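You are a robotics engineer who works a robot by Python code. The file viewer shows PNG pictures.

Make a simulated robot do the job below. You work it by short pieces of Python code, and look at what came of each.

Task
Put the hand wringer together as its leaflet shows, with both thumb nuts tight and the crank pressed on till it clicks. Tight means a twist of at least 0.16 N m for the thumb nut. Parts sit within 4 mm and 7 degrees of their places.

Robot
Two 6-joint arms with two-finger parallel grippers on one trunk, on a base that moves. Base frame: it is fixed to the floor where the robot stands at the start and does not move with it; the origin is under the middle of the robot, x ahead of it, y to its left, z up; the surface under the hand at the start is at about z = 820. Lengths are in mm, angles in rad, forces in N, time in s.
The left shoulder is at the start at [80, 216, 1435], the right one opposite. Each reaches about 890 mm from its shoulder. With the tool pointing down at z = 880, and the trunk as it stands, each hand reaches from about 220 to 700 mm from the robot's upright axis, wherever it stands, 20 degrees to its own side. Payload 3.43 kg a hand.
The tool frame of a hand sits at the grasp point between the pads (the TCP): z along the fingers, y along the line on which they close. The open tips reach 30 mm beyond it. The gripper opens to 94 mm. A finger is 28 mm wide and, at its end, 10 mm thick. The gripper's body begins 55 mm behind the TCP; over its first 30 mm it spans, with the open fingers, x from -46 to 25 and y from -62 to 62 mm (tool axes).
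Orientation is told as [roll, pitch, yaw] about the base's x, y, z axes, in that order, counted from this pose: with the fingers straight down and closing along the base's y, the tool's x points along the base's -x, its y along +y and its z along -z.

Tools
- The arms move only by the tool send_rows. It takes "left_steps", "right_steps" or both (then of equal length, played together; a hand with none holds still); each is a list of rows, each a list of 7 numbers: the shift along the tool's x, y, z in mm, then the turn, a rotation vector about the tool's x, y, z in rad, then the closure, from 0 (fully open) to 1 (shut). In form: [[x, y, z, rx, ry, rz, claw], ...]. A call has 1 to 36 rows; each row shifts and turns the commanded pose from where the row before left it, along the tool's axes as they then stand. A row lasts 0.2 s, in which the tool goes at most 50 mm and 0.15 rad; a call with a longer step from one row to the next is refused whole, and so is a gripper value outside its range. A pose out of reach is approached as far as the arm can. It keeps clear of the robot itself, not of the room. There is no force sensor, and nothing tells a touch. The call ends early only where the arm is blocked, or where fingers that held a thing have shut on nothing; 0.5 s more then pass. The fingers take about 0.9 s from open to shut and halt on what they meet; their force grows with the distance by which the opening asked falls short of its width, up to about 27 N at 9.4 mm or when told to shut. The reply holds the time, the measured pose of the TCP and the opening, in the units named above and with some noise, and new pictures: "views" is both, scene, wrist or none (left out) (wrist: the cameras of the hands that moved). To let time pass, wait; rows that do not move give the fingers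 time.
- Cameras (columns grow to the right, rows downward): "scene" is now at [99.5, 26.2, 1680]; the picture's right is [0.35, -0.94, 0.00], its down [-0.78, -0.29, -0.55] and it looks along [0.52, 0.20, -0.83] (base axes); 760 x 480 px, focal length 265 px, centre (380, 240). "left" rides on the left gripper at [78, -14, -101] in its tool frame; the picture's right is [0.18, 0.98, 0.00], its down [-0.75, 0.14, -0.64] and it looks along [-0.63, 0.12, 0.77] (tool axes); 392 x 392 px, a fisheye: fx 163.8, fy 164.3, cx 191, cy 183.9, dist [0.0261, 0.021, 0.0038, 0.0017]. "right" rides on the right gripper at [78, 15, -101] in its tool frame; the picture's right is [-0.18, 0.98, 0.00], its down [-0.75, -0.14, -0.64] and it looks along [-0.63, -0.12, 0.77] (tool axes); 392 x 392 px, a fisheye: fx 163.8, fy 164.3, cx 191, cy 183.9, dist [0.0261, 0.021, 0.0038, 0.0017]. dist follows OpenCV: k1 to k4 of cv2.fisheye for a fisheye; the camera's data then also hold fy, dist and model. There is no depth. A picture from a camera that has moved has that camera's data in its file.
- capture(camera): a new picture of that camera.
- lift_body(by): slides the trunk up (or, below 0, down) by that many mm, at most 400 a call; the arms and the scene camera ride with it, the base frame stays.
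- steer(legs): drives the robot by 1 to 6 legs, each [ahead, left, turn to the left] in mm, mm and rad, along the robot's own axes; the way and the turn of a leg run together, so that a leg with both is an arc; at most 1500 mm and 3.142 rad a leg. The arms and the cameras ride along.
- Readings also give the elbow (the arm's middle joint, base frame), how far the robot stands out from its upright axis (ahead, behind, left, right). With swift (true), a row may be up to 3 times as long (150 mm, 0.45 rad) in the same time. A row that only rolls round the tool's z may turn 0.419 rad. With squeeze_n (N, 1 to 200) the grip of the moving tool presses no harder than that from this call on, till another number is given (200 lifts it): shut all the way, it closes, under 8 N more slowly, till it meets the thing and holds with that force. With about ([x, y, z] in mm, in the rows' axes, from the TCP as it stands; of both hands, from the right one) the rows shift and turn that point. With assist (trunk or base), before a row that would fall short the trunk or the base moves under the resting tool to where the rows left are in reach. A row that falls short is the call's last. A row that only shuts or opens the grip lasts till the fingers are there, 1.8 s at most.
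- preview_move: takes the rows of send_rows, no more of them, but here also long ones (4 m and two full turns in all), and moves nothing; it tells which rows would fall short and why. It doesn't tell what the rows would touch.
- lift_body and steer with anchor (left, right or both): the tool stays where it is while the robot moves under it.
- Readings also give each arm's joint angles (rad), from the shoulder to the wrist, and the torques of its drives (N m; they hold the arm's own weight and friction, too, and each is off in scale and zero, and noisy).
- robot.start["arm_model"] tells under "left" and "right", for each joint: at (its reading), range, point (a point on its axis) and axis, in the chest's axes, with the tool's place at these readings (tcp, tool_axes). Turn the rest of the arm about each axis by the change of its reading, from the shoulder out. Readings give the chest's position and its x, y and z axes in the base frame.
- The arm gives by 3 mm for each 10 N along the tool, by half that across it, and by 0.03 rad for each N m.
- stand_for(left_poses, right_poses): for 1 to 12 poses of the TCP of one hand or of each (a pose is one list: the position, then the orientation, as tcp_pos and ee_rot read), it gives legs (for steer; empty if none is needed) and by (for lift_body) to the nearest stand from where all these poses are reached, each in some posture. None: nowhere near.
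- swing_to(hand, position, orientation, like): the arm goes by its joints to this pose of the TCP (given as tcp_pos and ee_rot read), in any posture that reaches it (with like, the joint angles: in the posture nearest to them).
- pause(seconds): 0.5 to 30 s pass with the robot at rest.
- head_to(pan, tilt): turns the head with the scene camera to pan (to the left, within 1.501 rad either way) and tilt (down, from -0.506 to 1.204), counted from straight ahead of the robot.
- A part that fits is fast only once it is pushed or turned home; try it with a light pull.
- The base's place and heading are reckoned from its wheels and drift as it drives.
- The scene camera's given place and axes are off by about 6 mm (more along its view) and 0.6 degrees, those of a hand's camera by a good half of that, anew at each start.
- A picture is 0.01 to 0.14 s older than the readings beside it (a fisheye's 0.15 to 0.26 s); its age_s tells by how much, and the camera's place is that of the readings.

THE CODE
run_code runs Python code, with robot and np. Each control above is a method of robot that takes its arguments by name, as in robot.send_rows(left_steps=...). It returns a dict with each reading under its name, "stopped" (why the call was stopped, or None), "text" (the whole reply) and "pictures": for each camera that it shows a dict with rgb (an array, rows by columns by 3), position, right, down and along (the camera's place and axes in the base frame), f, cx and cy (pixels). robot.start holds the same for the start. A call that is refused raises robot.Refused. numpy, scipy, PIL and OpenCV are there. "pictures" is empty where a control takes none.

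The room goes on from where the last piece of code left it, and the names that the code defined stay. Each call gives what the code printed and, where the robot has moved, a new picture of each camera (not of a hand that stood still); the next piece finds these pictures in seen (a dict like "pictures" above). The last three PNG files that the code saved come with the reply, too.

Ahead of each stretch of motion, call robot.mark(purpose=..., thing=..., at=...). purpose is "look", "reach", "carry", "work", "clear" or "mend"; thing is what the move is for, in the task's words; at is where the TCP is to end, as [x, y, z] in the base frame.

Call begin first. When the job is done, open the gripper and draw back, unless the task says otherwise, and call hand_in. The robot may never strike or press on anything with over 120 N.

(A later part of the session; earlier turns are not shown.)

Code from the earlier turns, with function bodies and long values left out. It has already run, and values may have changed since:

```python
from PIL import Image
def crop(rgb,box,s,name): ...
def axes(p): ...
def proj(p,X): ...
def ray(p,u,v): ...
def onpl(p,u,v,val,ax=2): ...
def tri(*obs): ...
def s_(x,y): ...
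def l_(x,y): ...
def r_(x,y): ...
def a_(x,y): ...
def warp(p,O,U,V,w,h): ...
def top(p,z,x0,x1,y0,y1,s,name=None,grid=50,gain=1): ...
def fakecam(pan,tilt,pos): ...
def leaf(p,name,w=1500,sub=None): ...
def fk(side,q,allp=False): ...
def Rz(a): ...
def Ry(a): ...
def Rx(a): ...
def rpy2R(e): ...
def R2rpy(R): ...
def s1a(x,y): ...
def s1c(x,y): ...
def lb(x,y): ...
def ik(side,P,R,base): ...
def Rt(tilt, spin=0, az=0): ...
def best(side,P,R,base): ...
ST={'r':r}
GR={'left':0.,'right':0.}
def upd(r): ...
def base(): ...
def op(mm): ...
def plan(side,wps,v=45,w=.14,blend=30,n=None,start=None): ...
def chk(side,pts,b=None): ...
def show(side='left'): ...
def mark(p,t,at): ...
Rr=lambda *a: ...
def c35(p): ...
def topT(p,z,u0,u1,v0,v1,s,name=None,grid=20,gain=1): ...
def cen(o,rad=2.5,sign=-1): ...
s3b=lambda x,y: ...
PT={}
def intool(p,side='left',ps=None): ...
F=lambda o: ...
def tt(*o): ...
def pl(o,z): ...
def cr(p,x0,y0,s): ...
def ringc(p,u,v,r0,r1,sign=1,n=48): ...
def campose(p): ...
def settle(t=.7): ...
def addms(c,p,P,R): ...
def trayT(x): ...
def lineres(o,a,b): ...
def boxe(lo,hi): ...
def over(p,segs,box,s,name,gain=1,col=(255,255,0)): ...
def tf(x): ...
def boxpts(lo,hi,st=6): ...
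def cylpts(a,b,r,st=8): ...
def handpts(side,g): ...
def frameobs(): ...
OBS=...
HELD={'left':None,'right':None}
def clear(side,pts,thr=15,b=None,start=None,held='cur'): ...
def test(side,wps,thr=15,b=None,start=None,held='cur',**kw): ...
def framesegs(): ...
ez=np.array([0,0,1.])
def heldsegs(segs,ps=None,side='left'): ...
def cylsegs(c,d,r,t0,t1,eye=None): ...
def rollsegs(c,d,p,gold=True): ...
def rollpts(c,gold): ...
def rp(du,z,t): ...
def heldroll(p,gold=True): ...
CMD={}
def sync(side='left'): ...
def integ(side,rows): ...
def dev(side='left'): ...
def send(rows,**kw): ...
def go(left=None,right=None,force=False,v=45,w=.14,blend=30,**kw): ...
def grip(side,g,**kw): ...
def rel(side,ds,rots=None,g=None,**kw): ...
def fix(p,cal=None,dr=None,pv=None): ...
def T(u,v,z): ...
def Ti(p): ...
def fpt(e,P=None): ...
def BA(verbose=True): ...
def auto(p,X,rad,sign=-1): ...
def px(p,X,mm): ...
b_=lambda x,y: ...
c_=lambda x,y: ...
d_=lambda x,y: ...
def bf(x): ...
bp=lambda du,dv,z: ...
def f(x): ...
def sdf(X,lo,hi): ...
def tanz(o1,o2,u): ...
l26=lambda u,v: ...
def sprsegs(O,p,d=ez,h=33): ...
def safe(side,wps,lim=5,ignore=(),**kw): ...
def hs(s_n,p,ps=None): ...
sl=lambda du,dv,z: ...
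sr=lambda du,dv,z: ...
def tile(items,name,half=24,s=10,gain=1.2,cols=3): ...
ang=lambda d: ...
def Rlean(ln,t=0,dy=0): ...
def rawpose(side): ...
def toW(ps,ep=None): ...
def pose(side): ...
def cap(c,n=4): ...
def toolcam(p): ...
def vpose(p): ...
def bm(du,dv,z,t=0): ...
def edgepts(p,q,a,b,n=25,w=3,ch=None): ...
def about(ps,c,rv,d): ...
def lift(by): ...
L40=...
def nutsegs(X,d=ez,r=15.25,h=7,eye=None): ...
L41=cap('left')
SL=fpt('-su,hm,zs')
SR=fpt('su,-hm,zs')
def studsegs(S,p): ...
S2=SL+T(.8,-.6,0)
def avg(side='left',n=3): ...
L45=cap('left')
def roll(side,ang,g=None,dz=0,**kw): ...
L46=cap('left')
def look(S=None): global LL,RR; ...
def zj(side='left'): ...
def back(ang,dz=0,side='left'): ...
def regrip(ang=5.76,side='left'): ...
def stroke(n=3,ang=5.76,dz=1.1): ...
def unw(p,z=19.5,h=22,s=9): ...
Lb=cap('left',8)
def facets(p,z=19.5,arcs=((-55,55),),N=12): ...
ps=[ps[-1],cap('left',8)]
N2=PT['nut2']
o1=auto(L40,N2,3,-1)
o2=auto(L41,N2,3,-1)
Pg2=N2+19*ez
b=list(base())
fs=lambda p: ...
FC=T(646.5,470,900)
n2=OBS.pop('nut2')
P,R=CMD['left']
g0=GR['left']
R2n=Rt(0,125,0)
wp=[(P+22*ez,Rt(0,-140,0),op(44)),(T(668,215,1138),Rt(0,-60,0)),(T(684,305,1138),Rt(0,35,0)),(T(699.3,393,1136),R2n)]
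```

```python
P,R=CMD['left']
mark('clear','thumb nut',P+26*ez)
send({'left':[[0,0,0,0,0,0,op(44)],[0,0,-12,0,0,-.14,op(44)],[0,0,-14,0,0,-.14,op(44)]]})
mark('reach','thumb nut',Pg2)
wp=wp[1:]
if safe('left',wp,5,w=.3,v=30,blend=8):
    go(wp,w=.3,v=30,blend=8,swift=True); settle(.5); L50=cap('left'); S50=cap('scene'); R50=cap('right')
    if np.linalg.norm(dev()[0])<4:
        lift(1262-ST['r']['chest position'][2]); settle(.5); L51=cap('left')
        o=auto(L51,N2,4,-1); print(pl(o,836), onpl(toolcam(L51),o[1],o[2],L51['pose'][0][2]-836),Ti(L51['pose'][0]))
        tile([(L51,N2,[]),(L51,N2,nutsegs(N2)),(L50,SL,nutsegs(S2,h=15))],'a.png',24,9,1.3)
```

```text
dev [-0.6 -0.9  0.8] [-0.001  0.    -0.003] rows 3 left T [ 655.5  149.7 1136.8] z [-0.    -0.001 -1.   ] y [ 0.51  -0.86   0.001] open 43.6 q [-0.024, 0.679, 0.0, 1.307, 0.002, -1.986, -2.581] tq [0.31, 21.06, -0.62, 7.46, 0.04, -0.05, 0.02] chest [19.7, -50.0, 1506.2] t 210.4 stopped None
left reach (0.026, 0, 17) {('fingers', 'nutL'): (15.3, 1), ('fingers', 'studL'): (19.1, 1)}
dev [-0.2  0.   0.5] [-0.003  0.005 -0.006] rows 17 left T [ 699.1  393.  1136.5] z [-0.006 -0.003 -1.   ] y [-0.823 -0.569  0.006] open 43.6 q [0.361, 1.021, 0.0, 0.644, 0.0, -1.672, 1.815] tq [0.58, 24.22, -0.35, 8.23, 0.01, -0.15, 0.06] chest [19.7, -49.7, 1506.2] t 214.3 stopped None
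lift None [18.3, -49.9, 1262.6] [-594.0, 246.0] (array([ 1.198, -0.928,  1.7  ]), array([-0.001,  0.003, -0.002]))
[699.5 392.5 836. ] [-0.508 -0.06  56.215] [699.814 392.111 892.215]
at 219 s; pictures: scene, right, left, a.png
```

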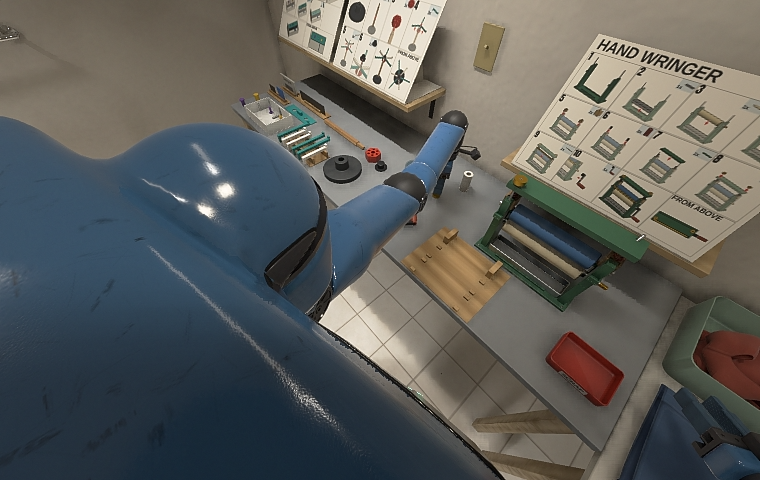

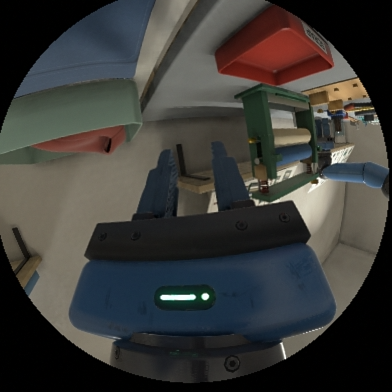

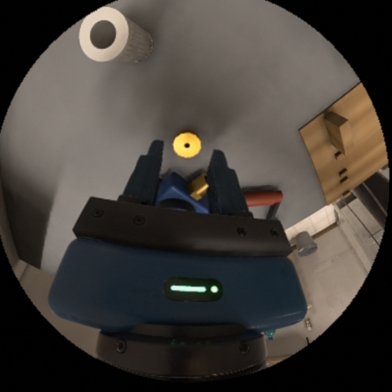

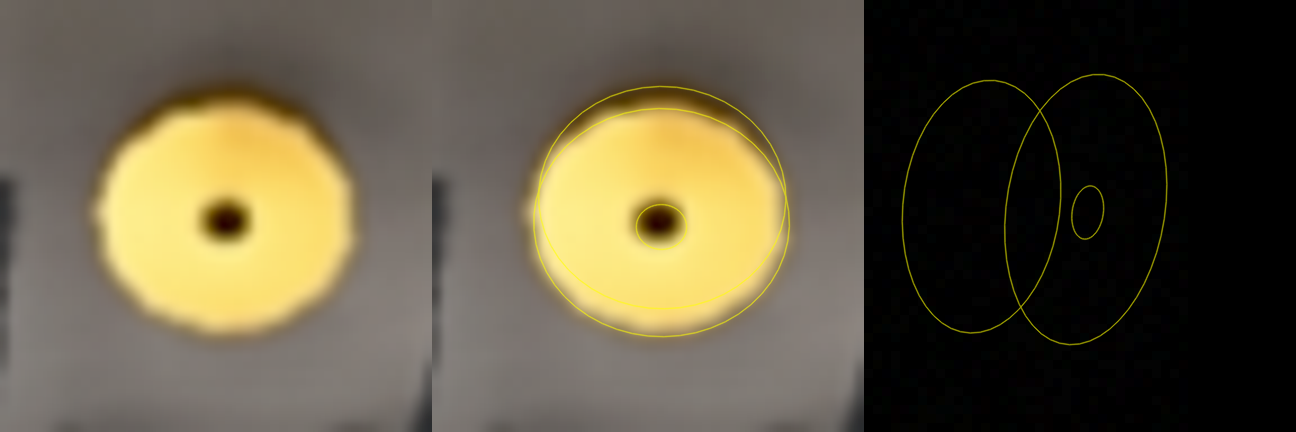

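```python
S51=cap('scene'); R51=cap('right')
P,R=CMD['left']; dz_=L51['pose'][0][2]-855.3
go([(P-dz_*ez,R,op(41))],v=20)
grip('left',1.0,squeeze_n=18); settle(.5)
L52=cap('left'); o=auto(L52,N2,4.5,-1); NT=onpl(toolcam(L52),o[1],o[2],L52['pose'][0][2]-836); print(NT)
Image.fromarray(unw(L52)).save('a.png')
HELD['left']=cylpts([0,0,19],[0,0,34],15,5)
by=200; b=list(base()); b[3]+=by; st=(CMD['left'][0]+by*ez,CMD['left'][1])
R3=Rt(0,144,0)
wp=[(T(690,330,1140),Rt(0,130,0)),(T(705,160,1152),Rt(0,135,0)),(T(689,-94,1146),R3)]
pts=test('left',wp,40,b,st); print(ik('left',*wp[-1],b)[0][0])
```

```text
dev [-0.6 -0.8  1.2] [-0.     0.004 -0.002] rows 3 left T [698.7 392.2 856.1] z [-0.004 -0.    -1.   ] y [-0.82  -0.572  0.003] open 41.0 q [0.361, 1.038, 0.0, 0.494, 0.0, -1.534, 1.819] tq [0.87, 24.86, -0.61, 7.94, 0.14, -0.07, 0.03] chest [18.7, -49.9, 1262.6] t 219.8 stopped None
dev [-0.5 -1.   1. ] [-0.     0.004 -0.002] rows 1 left T [698.8 392.  855.9] z [-0.004 -0.    -1.   ] y [-0.82  -0.572  0.003] open 29.1 q [0.36, 1.04, 0.0, 0.487, 0.0, -1.529, 1.82] tq [0.52, 24.43, -0.92, 8.09, 0.19, -0.16, 0.16] chest [18.5, -50.0, 1262.6] t 220.9 stopped None
[ 0.401 -0.273 19.358]
reach (0.027, 5, 13) clear {('fingers', 'nutL'): (30.3, 6), ('fingers', 'studL'): (34.9, 6), ('load', 'nutL'): (31.6, 6), ('load', 'beam'): (36.5, 12), ('fingers', 'studR'): (25.6, 12), ('load', 'studR'): (21.5, 12)}
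[-0.407  1.045  0.     0.76  -0.    -1.806  2.921]
at 221 s; pictures: scene, left, a.png
```

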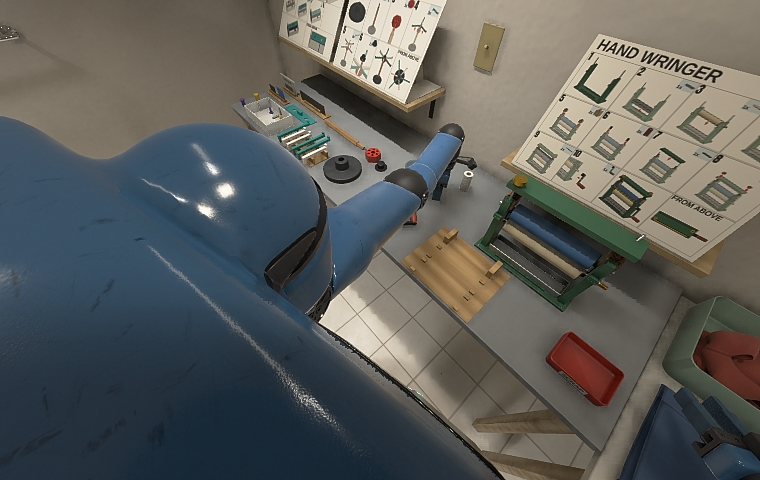

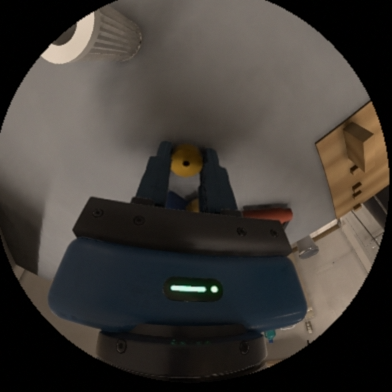

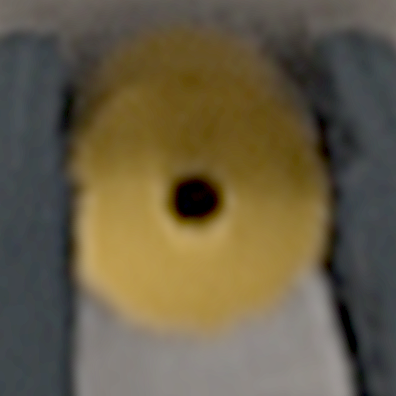

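```python
mark('carry','thumb nut',SR+34*ez)
lift(by); go(wp); settle(.6); L53=cap('left'); R53=cap('right'); S53=cap('scene')
P,R=L53['pose']; o=auto(L53,P+R@NT,5,-1); print(onpl(toolcam(L53),o[1],o[2],19.5))
S3=SR+T(.8,-.6,0)
tile([(L53,SR,[]),(L53,SR,studsegs(SR,L53)),(L53,SR,studsegs(S3,L53))],'a.png',12,18,1.3,3)
```

```text
lift None [19.5, -50.2, 1462.3] [-794.0, 46.0] (array([ 0.26 , -1.228, -0.085]), array([-0.001,  0.005, -0.002]))
dev [-1.7 -0.5  2. ] [0.001 0.    0.002] rows 13 left T [ 687.3  -94.5 1148. ] z [-0.     0.001 -1.   ] y [-0.586 -0.81  -0.001] open 29.1 q [-0.412, 1.033, 0.0, 0.791, 0.0, -1.824, 2.927] tq [0.28, 25.6, -0.69, 7.64, 0.01, -0.08, 0.1] chest [19.4, -50.4, 1462.3] t 227.9 stopped None
[-0.175 -0.281 19.5  ]
at 228 s; pictures: scene, right, left, a.png
```

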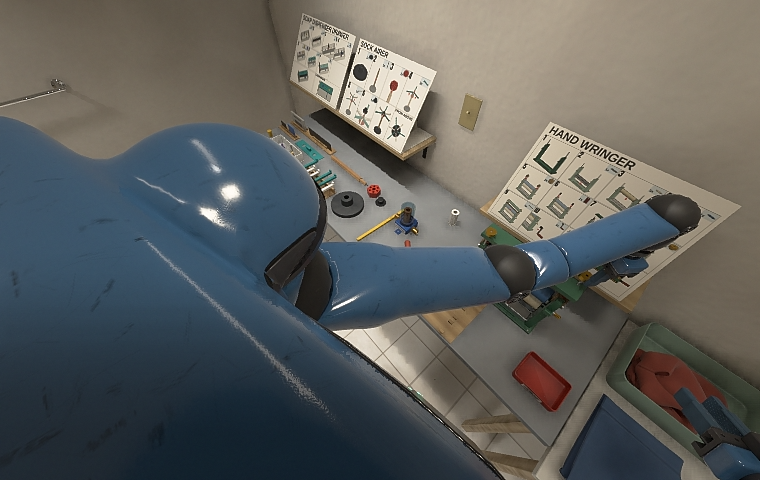

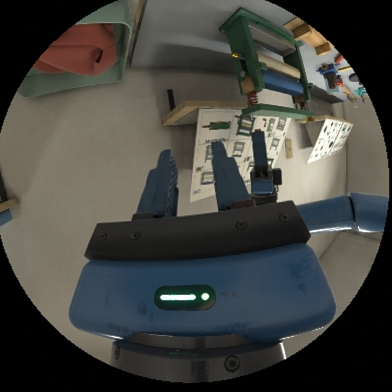

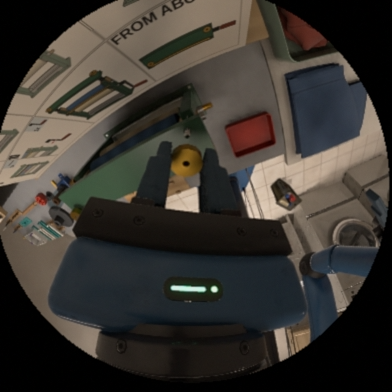

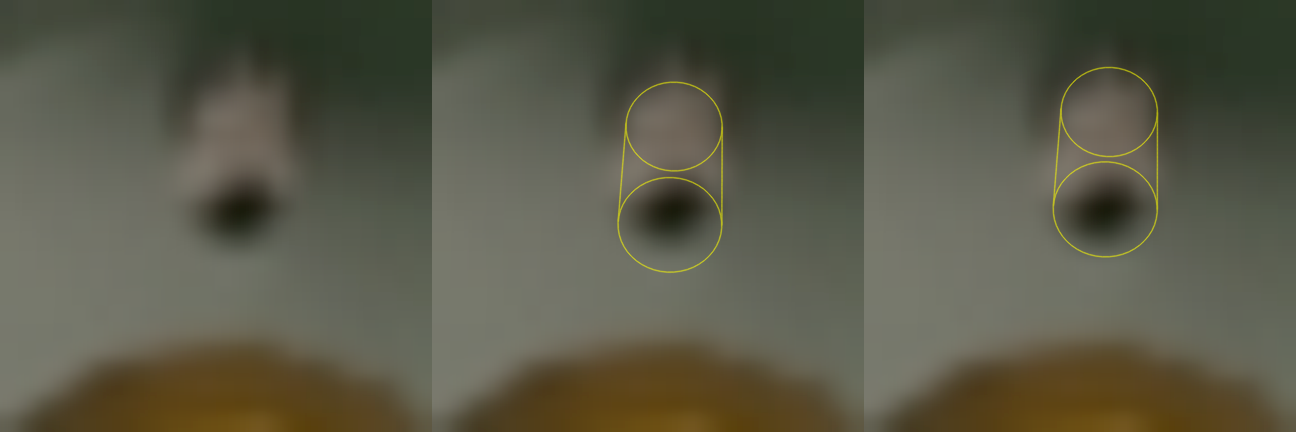

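```python
S3=SR+T(.75,-.45,0); dv=L53['pose'][0]-L53['cmd'][0]; print(Ti(dv))
NT=np.array([-.1,-.3,19.5]); R3=Rt(0,145.5,0); C=S3-R3@np.array([-.1,-.3,0])-dv; C[2]=0
go([(C+1131*ez,R3),(C+1120*ez,R3)],v=10,blend=2); d=dev()[0]
if d[2]<2.8 and ST['r']['left_joint torques'][1]>22.5:
    mark('work','thumb nut',SR+20*ez)
    rel('left',[-4.5*ez,-4.5*ez]); avg(n=1)
print(zj()); look(SR)
```

```text
[-1.581 -1.161  0.392]
dev [-1.6 -0.2  1.9] [ 0.001  0.001 -0.008] rows 4 left T [ 696.4  -98.9 1121.9] z [-0.001  0.001 -1.   ] y [-0.573 -0.82   0.   ] open 29.1 q [-0.412, 1.087, 0.0, 0.599, 0.0, -1.686, 2.944] tq [0.67, 25.43, -1.16, 7.96, 0.06, -0.23, 0.13] chest [19.5, -50.6, 1462.3] t 229.9 stopped None
dev [-0.5  0.7  4.7] [-0.003 -0.004 -0.007] rows 2 left T [ 697.5  -98.  1115.7] z [ 0.004 -0.003 -1.   ] y [-0.572 -0.82   0.   ] open 29.0 q [-0.412, 1.087, 0.0, 0.578, 0.0, -1.663, 2.944] tq [0.52, 21.85, -0.81, 6.05, 0.3, -0.64, 0.09] chest [17.4, -50.3, 1463.7] t 230.7 stopped None
cmd [ 698.   -98.7 1111. ] dev [-0.47  0.59  4.7 ] [-0.002 -0.003 -0.007] tq [ 0.62 21.92 -0.57  6.13  0.23 -0.53  0.11] open 29.0 q6 2.944 t 231.2
-347.1
at 231 s; pictures: scene, left, a.png
```

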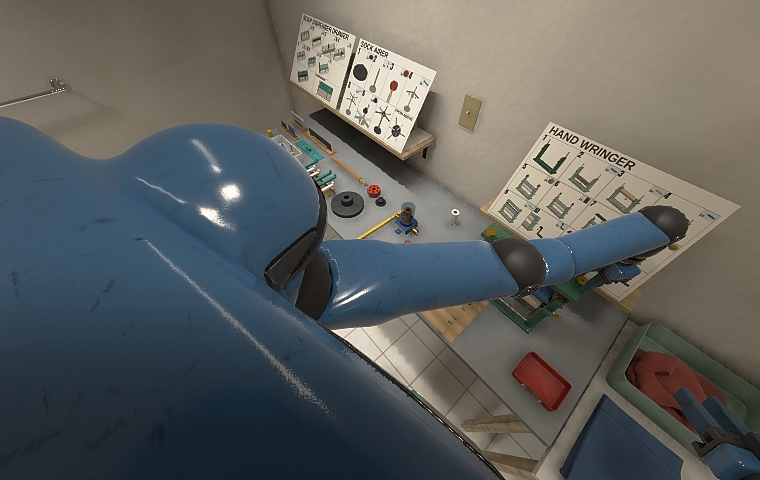

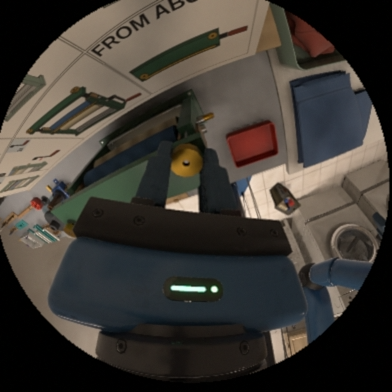

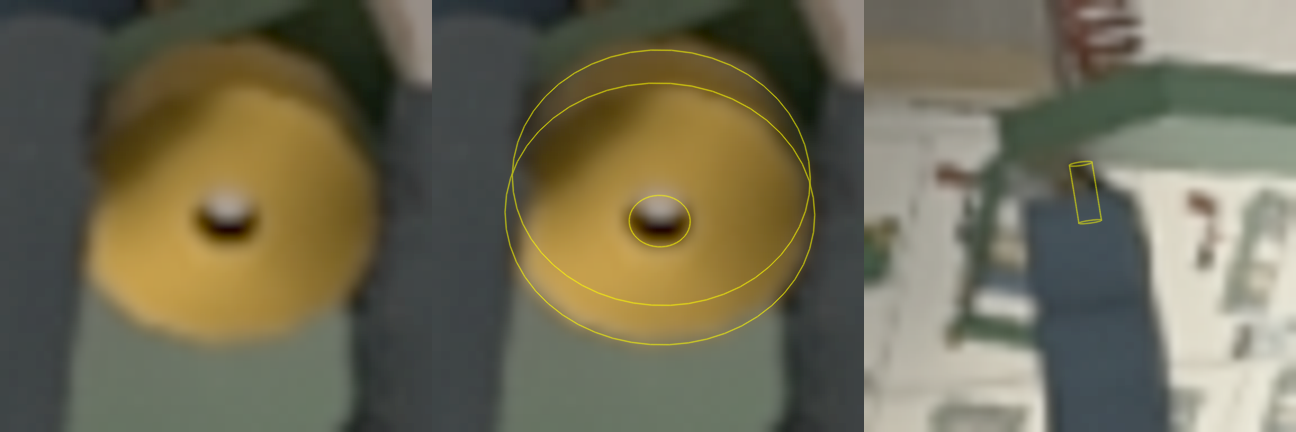

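```python
P,R=CMD['left']
pts=test('left',[(P+2*ez,Rt(0,s,0)) for s in (90,0,-90,-190)],40)
cl=clear('left',pts,40)
if all(v[0]>8 for k,v in cl.items() if k[0] not in('fingers','load')):
    ps=[LL]
    roll('left',5.9); print(zj()); ps.append(cap('left'))
    n=15
    send({'left':[[0,0,-1.5,0,0,0,1.0],[0,0,0,0,0,0,op(42)]]+[[0,0,0,0,0,-5.9/n,op(42)]]*n+[[0,0,0,0,0,0,1.0]]})
    roll('left',5.9,dz=.9); print(zj()); ps.append(cap('left'))
    regrip(5.9); roll('left',5.9,dz=.9); print(zj()); ps.append(cap('left'))
    Image.fromarray(np.hstack([unw(p) for p in ps])).save('a.png')
```

```text
reach (0.094, 42, 43) clear {('fingers', 'studR'): (8.1, 2), ('fingers', 'pegR'): (25.0, 7), ('fingers', 'beam'): (7.5, 7), ('load', 'studR'): (8.6, 0), ('load', 'pegR'): (21.0, 7), ('load', 'beam'): (3.5, 7)}
dev [-0.6 -0.8  3.2] [ 0.002 -0.002  0.002] rows 15 left T [ 697.3  -99.5 1114.2] z [ 0.002  0.002 -1.   ] y [-0.215 -0.977 -0.002] open 29.0 q [-0.414, 1.082, 0.0, 0.586, -0.003, -1.665, -2.948] tq [-0.32, 23.14, -0.97, 6.36, 0.25, -0.46, 0.02] chest [18.9, -49.2, 1462.1] t 234.5 stopped None
-348.1
dev [-1.1 -0.6  1.5] [ 0.003  0.001 -0.003] rows 18 left T [ 696.9  -99.2 1114. ] z [-0.001  0.003 -1.   ] y [-0.569 -0.822 -0.002] open 28.7 q [-0.412, 1.086, 0.0, 0.578, -0.002, -1.665, 2.95] tq [0.68, 23.87, -0.84, 7.33, 0.14, -0.21, 0.05] chest [18.8, -49.5, 1462.1] t 239.7 stopped None
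dev [-1.4  1.1  2.3] [-0.     0.003  0.002] rows 16 left T [ 696.5  -97.6 1113.9] z [-0.003 -0.    -1.   ] y [-0.215 -0.977  0.001] open 28.1 q [-0.412, 1.087, 0.0, 0.572, 0.002, -1.663, -2.948] tq [0.62, 25.85, -0.48, 8.76, 0.07, 0.14, 0.12] chest [18.6, -49.0, 1462.1] t 243.3 stopped None
-349.3
dev [-1.7  0.4  1. ] [-0.003  0.007  0.001] rows 17 left T [ 696.3  -98.3 1112.6] z [-0.007 -0.003 -1.   ] y [-0.566 -0.825  0.006] open 29.5 q [-0.41, 1.086, 0.0, 0.572, 0.003, -1.663, 2.953] tq [0.74, 26.85, -0.94, 7.88, 0.16, 0.24, 0.1] chest [18.6, -49.2, 1462.1] t 248.3 stopped None
dev [-1.7 -0.6  0.9] [ 0.002  0.003 -0.003] rows 16 left T [ 696.3  -99.3 1111.6] z [-0.003  0.002 -1.   ] y [-0.22  -0.975 -0.001] open 29.5 q [-0.414, 1.087, 0.0, 0.567, 0.0, -1.658, -2.948] tq [0.38, 26.72, -0.89, 7.87, 0.2, -0.07, 0.12] chest [18.0, -49.2, 1462.8] t 251.9 stopped None
-350.9
at 252 s; pictures: scene, left, a.png
```

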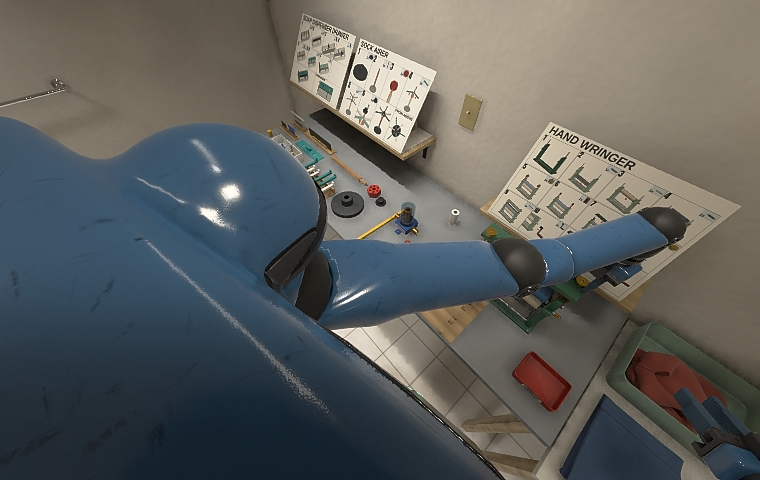

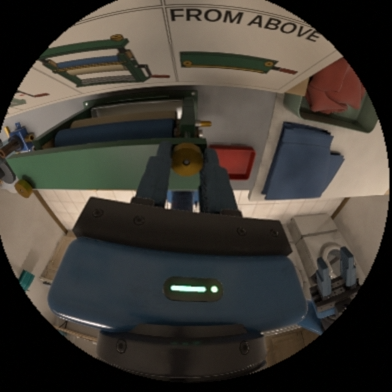

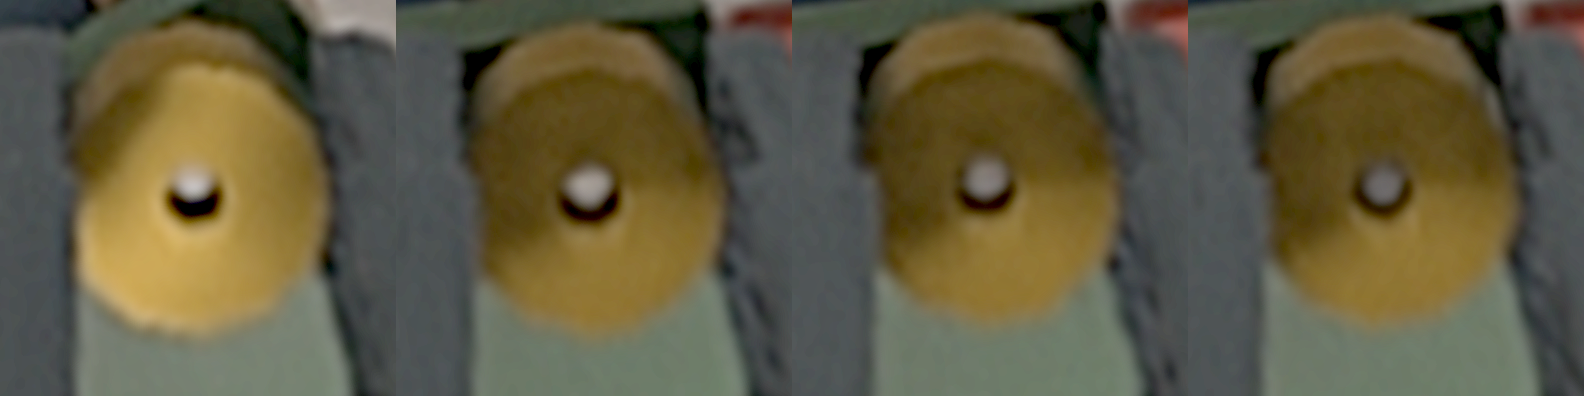

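```python
regrip(5.9); r=roll('left',5.9,dz=1.0); print(zj()); ps=[ps[-1],cap('left')]
tight0=r['left_joint torques'][6]<-.08
n=15; send({'left':[[0,0,0,0,0,0,op(42)]]+[[0,0,0,0,0,-5.9/n,op(42)]]*n+[[0,0,0,0,0,0,1.0]]},squeeze_n=200)
for i,a in enumerate((60,) if tight0 else (170,50,50,50)):
    r=roll('left',np.radians(a),dz=.7 if i==0 else 0); print(zj()); ps.append(cap('left'))
    if r['left_joint torques'][6]<-.16: break
avg(n=3)
Image.fromarray(np.hstack([unw(p) for p in ps[-4:]])).save('a.png')
```

```text
dev [-1.4 -0.1  0.9] [-0.004  0.006  0.002] rows 17 left T [ 696.5  -98.8 1111.6] z [-0.006 -0.004 -1.   ] y [-0.565 -0.825  0.007] open 28.6 q [-0.41, 1.087, 0.0, 0.569, 0.003, -1.658, 2.953] tq [0.42, 26.57, -0.65, 8.62, 0.05, 0.25, -0.01] chest [18.2, -49.4, 1462.8] t 257.0 stopped None
dev [-2.3  1.4  0. ] [-0.001 -0.001 -0.001] rows 16 left T [ 695.7  -97.3 1109.7] z [ 0.001 -0.001 -1.   ] y [-0.218 -0.976  0.001] open 28.5 q [-0.412, 1.086, 0.0, 0.567, 0.002, -1.655, -2.948] tq [0.41, 26.23, -0.89, 8.01, 0.19, 0.01, 0.09] chest [17.9, -49.2, 1462.8] t 260.6 stopped None
-351.6
dev [-0.6 -1.2  1.7] [-0.003  0.003  0.005] rows 17 left T [ 697.4  -99.9 1111.4] z [-0.003 -0.003 -1.   ] y [-0.562 -0.827  0.004] open 28.4 q [-0.41, 1.091, 0.0, 0.56, 0.005, -1.651, 2.957] tq [0.09, 25.19, -0.74, 8.01, 0.27, 0.01, 0.03] chest [18.0, -49.2, 1462.8] t 266.0 stopped None
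dev [-0.8 -0.1  0.6] [0.001 0.007 0.002] rows 8 left T [ 697.1  -98.7 1109.6] z [-0.007  0.001 -1.   ] y [ 0.413  0.911 -0.002] open 27.9 q [-0.412, 1.098, 0.0, 0.543, 0.002, -1.646, -0.014] tq [-0.88, 26.4, -0.74, 7.62, 0.34, -0.01, 0.08] chest [18.6, -49.4, 1463.0] t 268.1 stopped None
-351.4
dev [-1.5 -2.   0.1] [ 0.004 -0.001  0.014] rows 3 left T [ 696.5 -100.7 1109.1] z [ 0.001  0.004 -1.   ] y [0.96  0.28  0.002] open 29.3 q [-0.415, 1.098, 0.0, 0.541, -0.005, -1.641, -0.873] tq [-1.59, 25.26, -0.57, 7.23, 0.45, -0.2, -0.19] chest [18.3, -49.3, 1463.1] t 269.1 stopped None
-352.0
cmd [ 698.   -98.7 1109. ] dev [-1.46 -2.02  0.1 ] [ 0.004 -0.001  0.012] tq [-0.943 24.43  -0.77   7.203  0.507 -0.223 -0.13 ] open 28.8 q6 -0.873 t 270.6
at 271 s; pictures: scene, left, a.png
```

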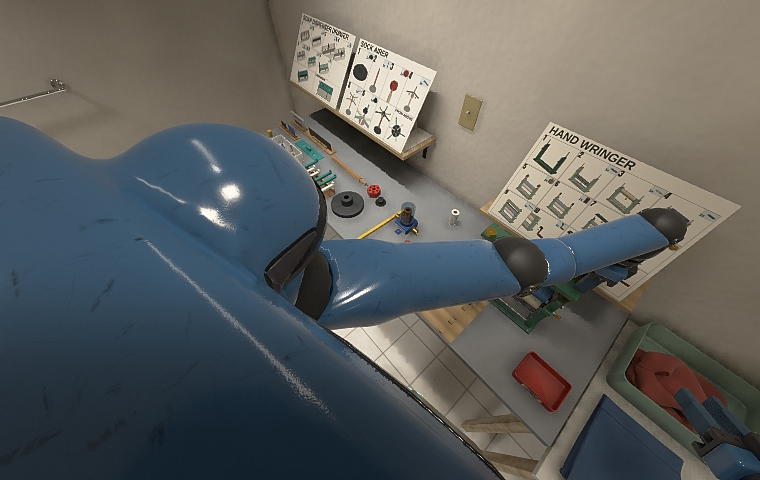

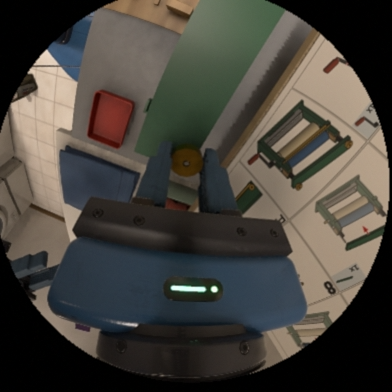

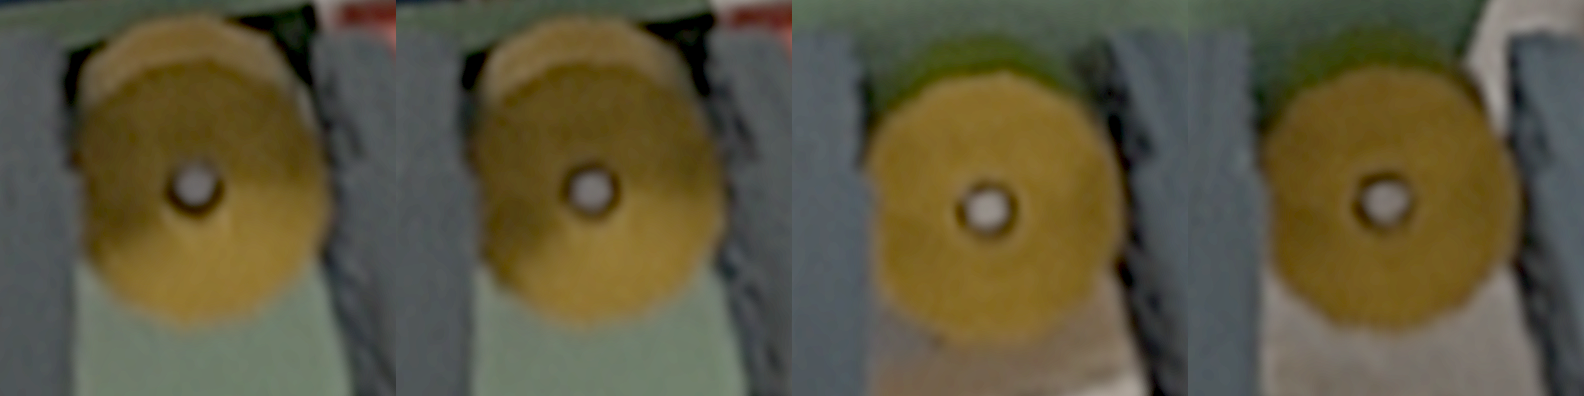

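```python
r=send({'left':[[0,0,0,0,0,.131,1.0]]*4}); avg(n=3); ps.append(cap('left',8)); L54=ps[-1]; R54=cap('right')
Image.fromarray(np.hstack([unw(p) for p in ps[-3:]])).save('a.png')
```

```text
dev [-1.9 -2.  -0.3] [ 0.001 -0.001  0.018] rows 4 left T [ 696.1 -100.7 1108.7] z [ 0.001  0.001 -1.   ] y [ 0.972 -0.234  0.001] open 28.7 q [-0.414, 1.087, 0.0, 0.56, -0.002, -1.648, -1.395] tq [-0.19, 23.26, -0.75, 7.34, 0.16, -0.57, -0.32] chest [18.4, -49.6, 1463.0] t 271.7 stopped None
cmd [ 698.   -98.7 1109. ] dev [-1.85 -1.98 -0.3 ] [ 0.002 -0.003  0.018] tq [ 0.23  23.463 -0.72   7.08   0.183 -0.533 -0.273] open 28.5 q6 -1.395 t 273.2
at 273 s; pictures: scene, left, a.png
```

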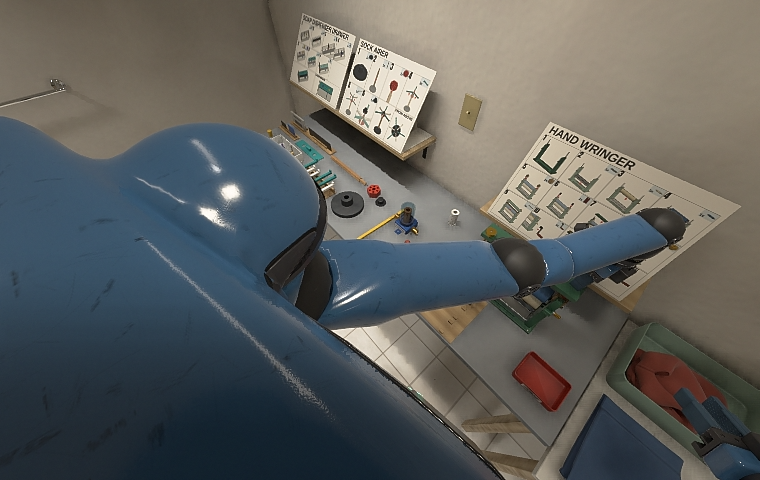

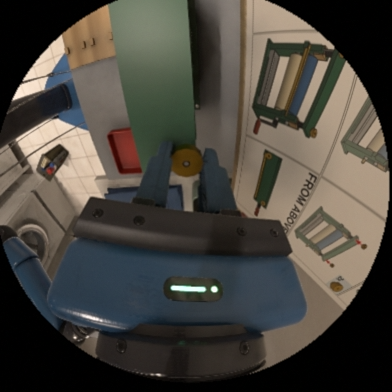

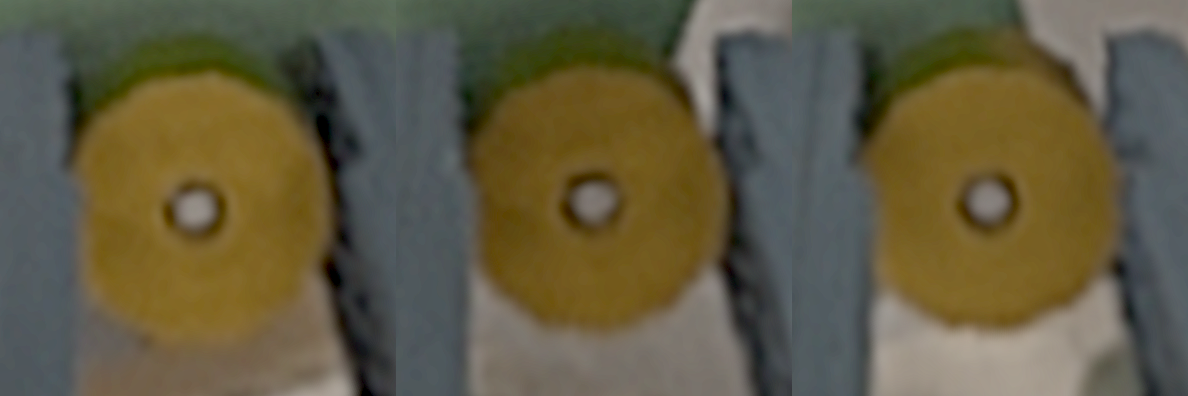

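```python
ims=[]
for p in (L46,L45,L50,S53):
    topT(fix(p),828,410,730,320,600,2.4,'t.png',20,1.2); ims.append(np.array(Image.open('t.png').convert('RGB')))
Image.fromarray(np.vstack([np.hstack(ims[:2]),np.hstack(ims[2:])])).save('a.png')
S55=cap('scene',8)
a_=leaf(fix(Lb),'t.bmp',700,(0,.66,.5,1)); b_=leaf(fix(S51),'t.bmp',700,(0,.66,.5,1)); c_=leaf(fix(L54),'t.bmp',700,(.5,.66,1,1)); d_=leaf(fix(L53),'t.bmp',700,(.5,.66,1,1))
Image.fromarray(np.vstack([np.hstack([a_,c_]),np.hstack([b_,d_])])).save('b.png')
import os; os.remove('t.png')
```

```text
at 273 s; pictures: a.png, b.png
```

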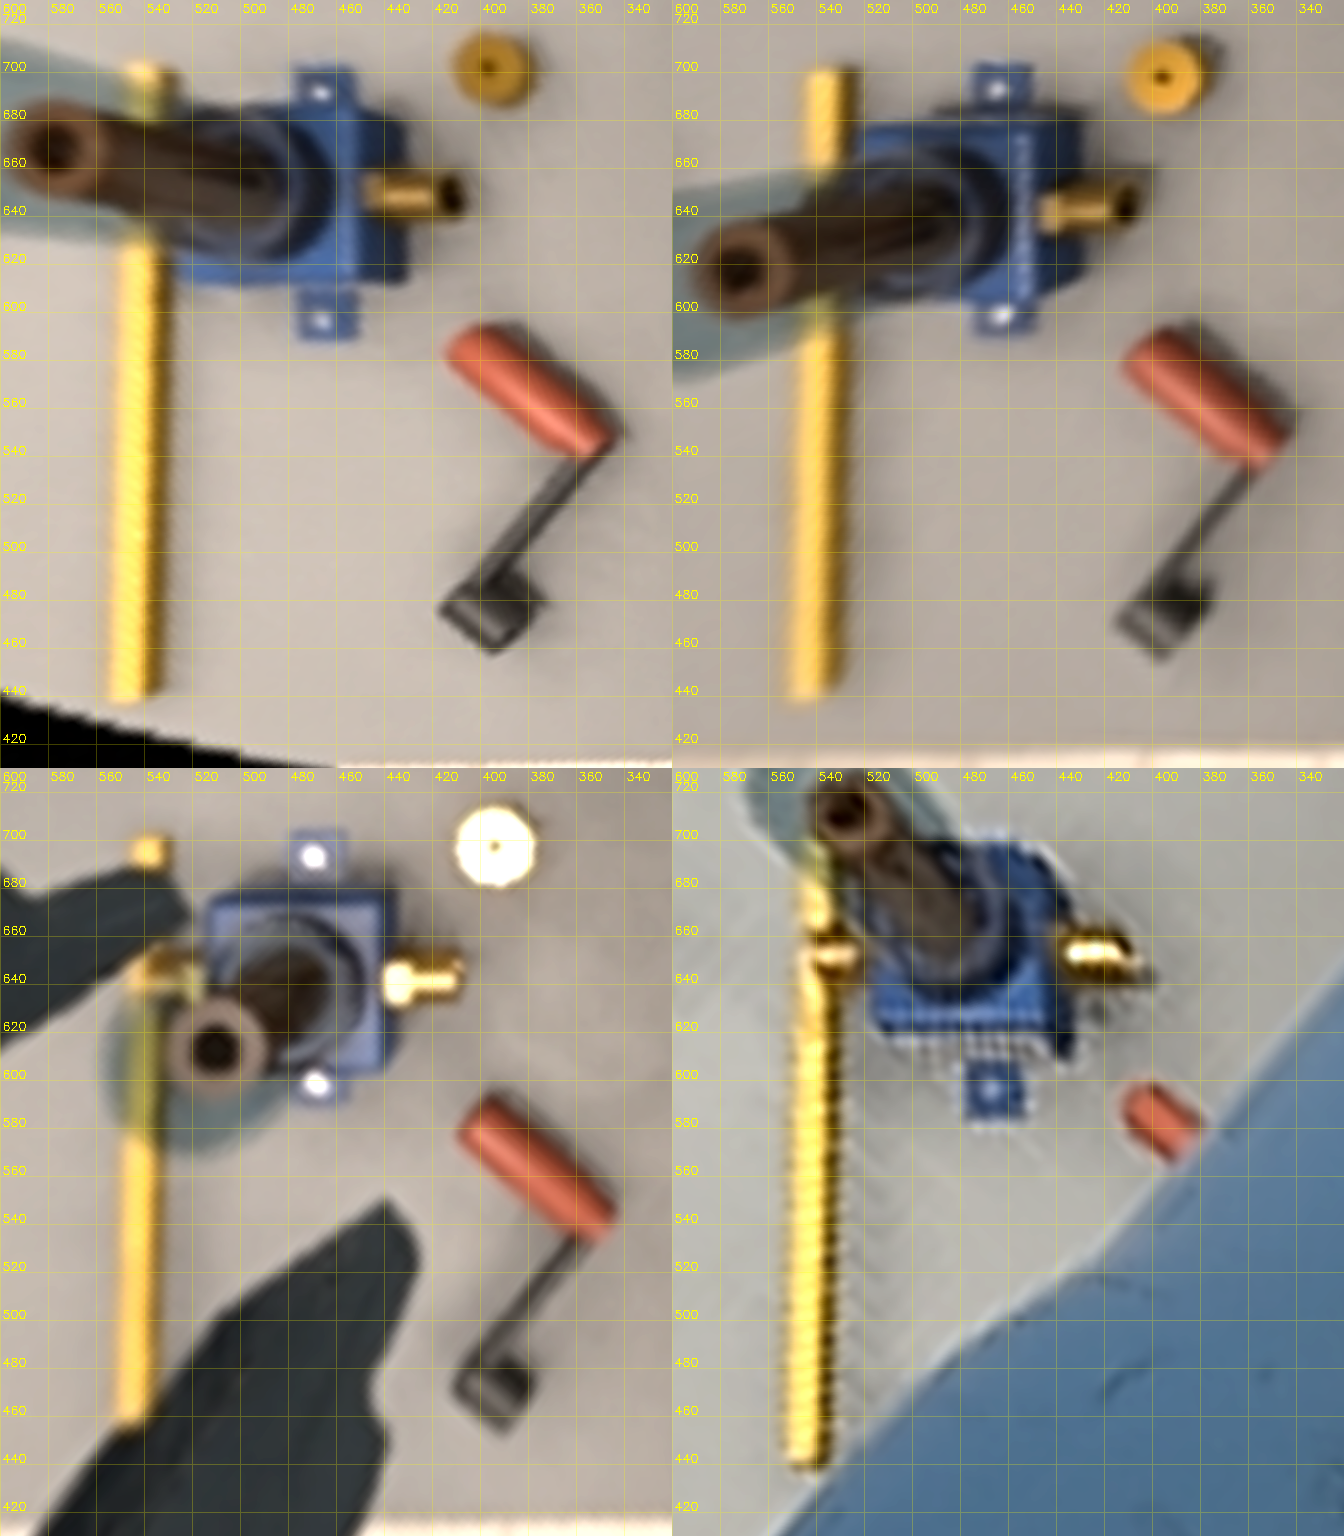

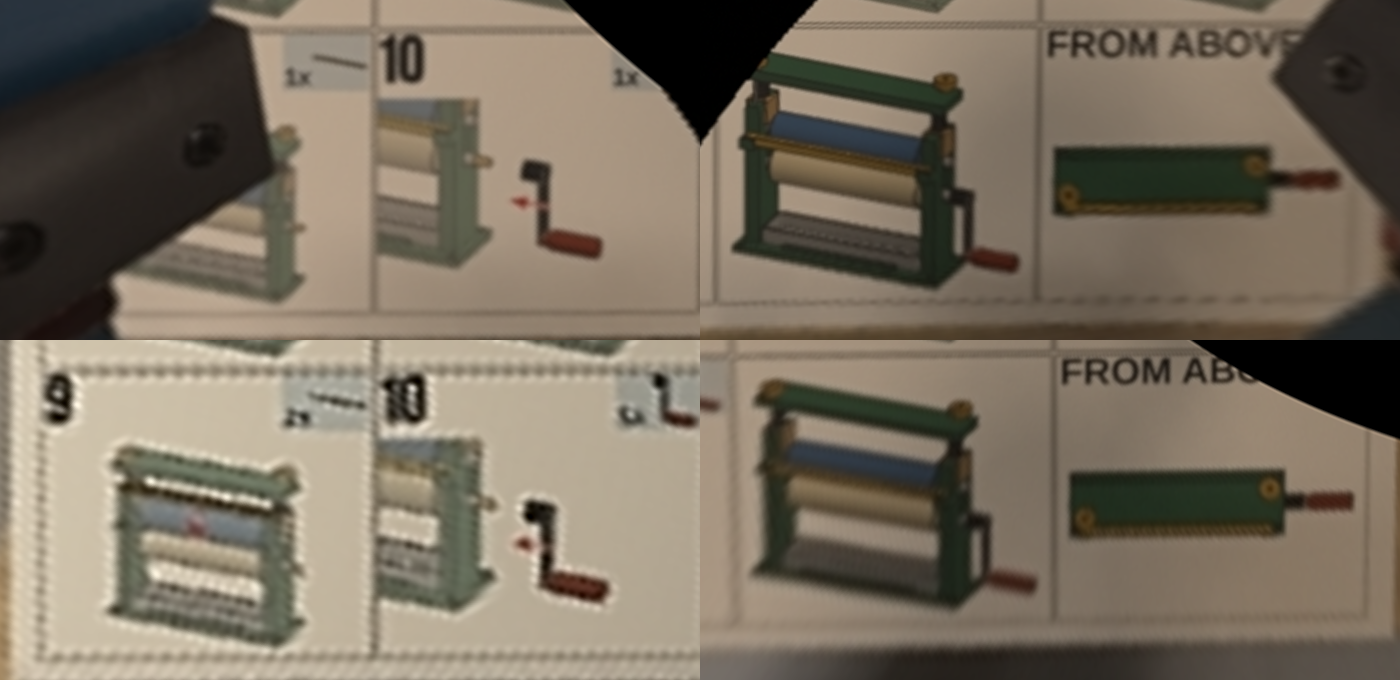

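```python
PL=T(637,150,978); PR=T(639,-100,978)
names=[k for k,v in globals().items() if isinstance(v,dict) and 'rgb' in v and 'cam' in v and k[0] in 'LRS' and k[1:].isdigit()]
def best(X,n=12):
    o=[]
    for k in names:
        p=globals()[k]; q=fix(p); u,v=proj(q,X)
        if p['cam']=='scene' or np.hypot(u-191,v-184)>180: continue
        if 50<u<330 and v>205: continue
        o.append((np.linalg.norm(q['position']-X),k,Ti(q['position']-X).round()))
    o.sort(key=lambda x:x[0]); return o[:n]
for X,nm in ((PL,'a.png'),(PR,'b.png')):
    o=best(X); print([(k,d.tolist()) for _,k,d in o]); tile([(globals()[k],X,[]) for _,k,_ in o],nm,28,7,1.7,4)
```

```text
[('L36', [-39.0, 17.0, 67.0]), ('L7', [-62.0, 18.0, 72.0]), ('L23', [-80.0, -14.0, 135.0]), ('L22', [-81.0, -13.0, 137.0]), ('L32', [-96.0, -14.0, 138.0]), ('L33', [-97.0, -16.0, 138.0]), ('L11', [-152.0, -75.0, 48.0]), ('L31', [-96.0, -13.0, 156.0]), ('L21', [-80.0, -10.0, 178.0]), ('L46', [-59.0, -12.0, 240.0]), ('L45', [96.0, -6.0, 240.0]), ('L44', [97.0, -7.0, 247.0])]
[('L27', [-74.0, -12.0, 140.0]), ('L28', [-76.0, -12.0, 140.0]), ('R21', [-96.0, 11.0, 133.0]), ('R20', [-96.0, 12.0, 134.0]), ('L17', [-6.0, 50.0, 175.0]), ('R19', [-96.0, 12.0, 155.0]), ('L13', [-5.0, 46.0, 178.0]), ('L26', [-77.0, -12.0, 179.0]), ('L54', [64.0, 77.0, 234.0]), ('L53', [118.0, -32.0, 271.0]), ('L39', [48.0, 130.0, 270.0]), ('L38', [4.0, 129.0, 288.0])]
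at 273 s; pictures: a.png, b.png
```

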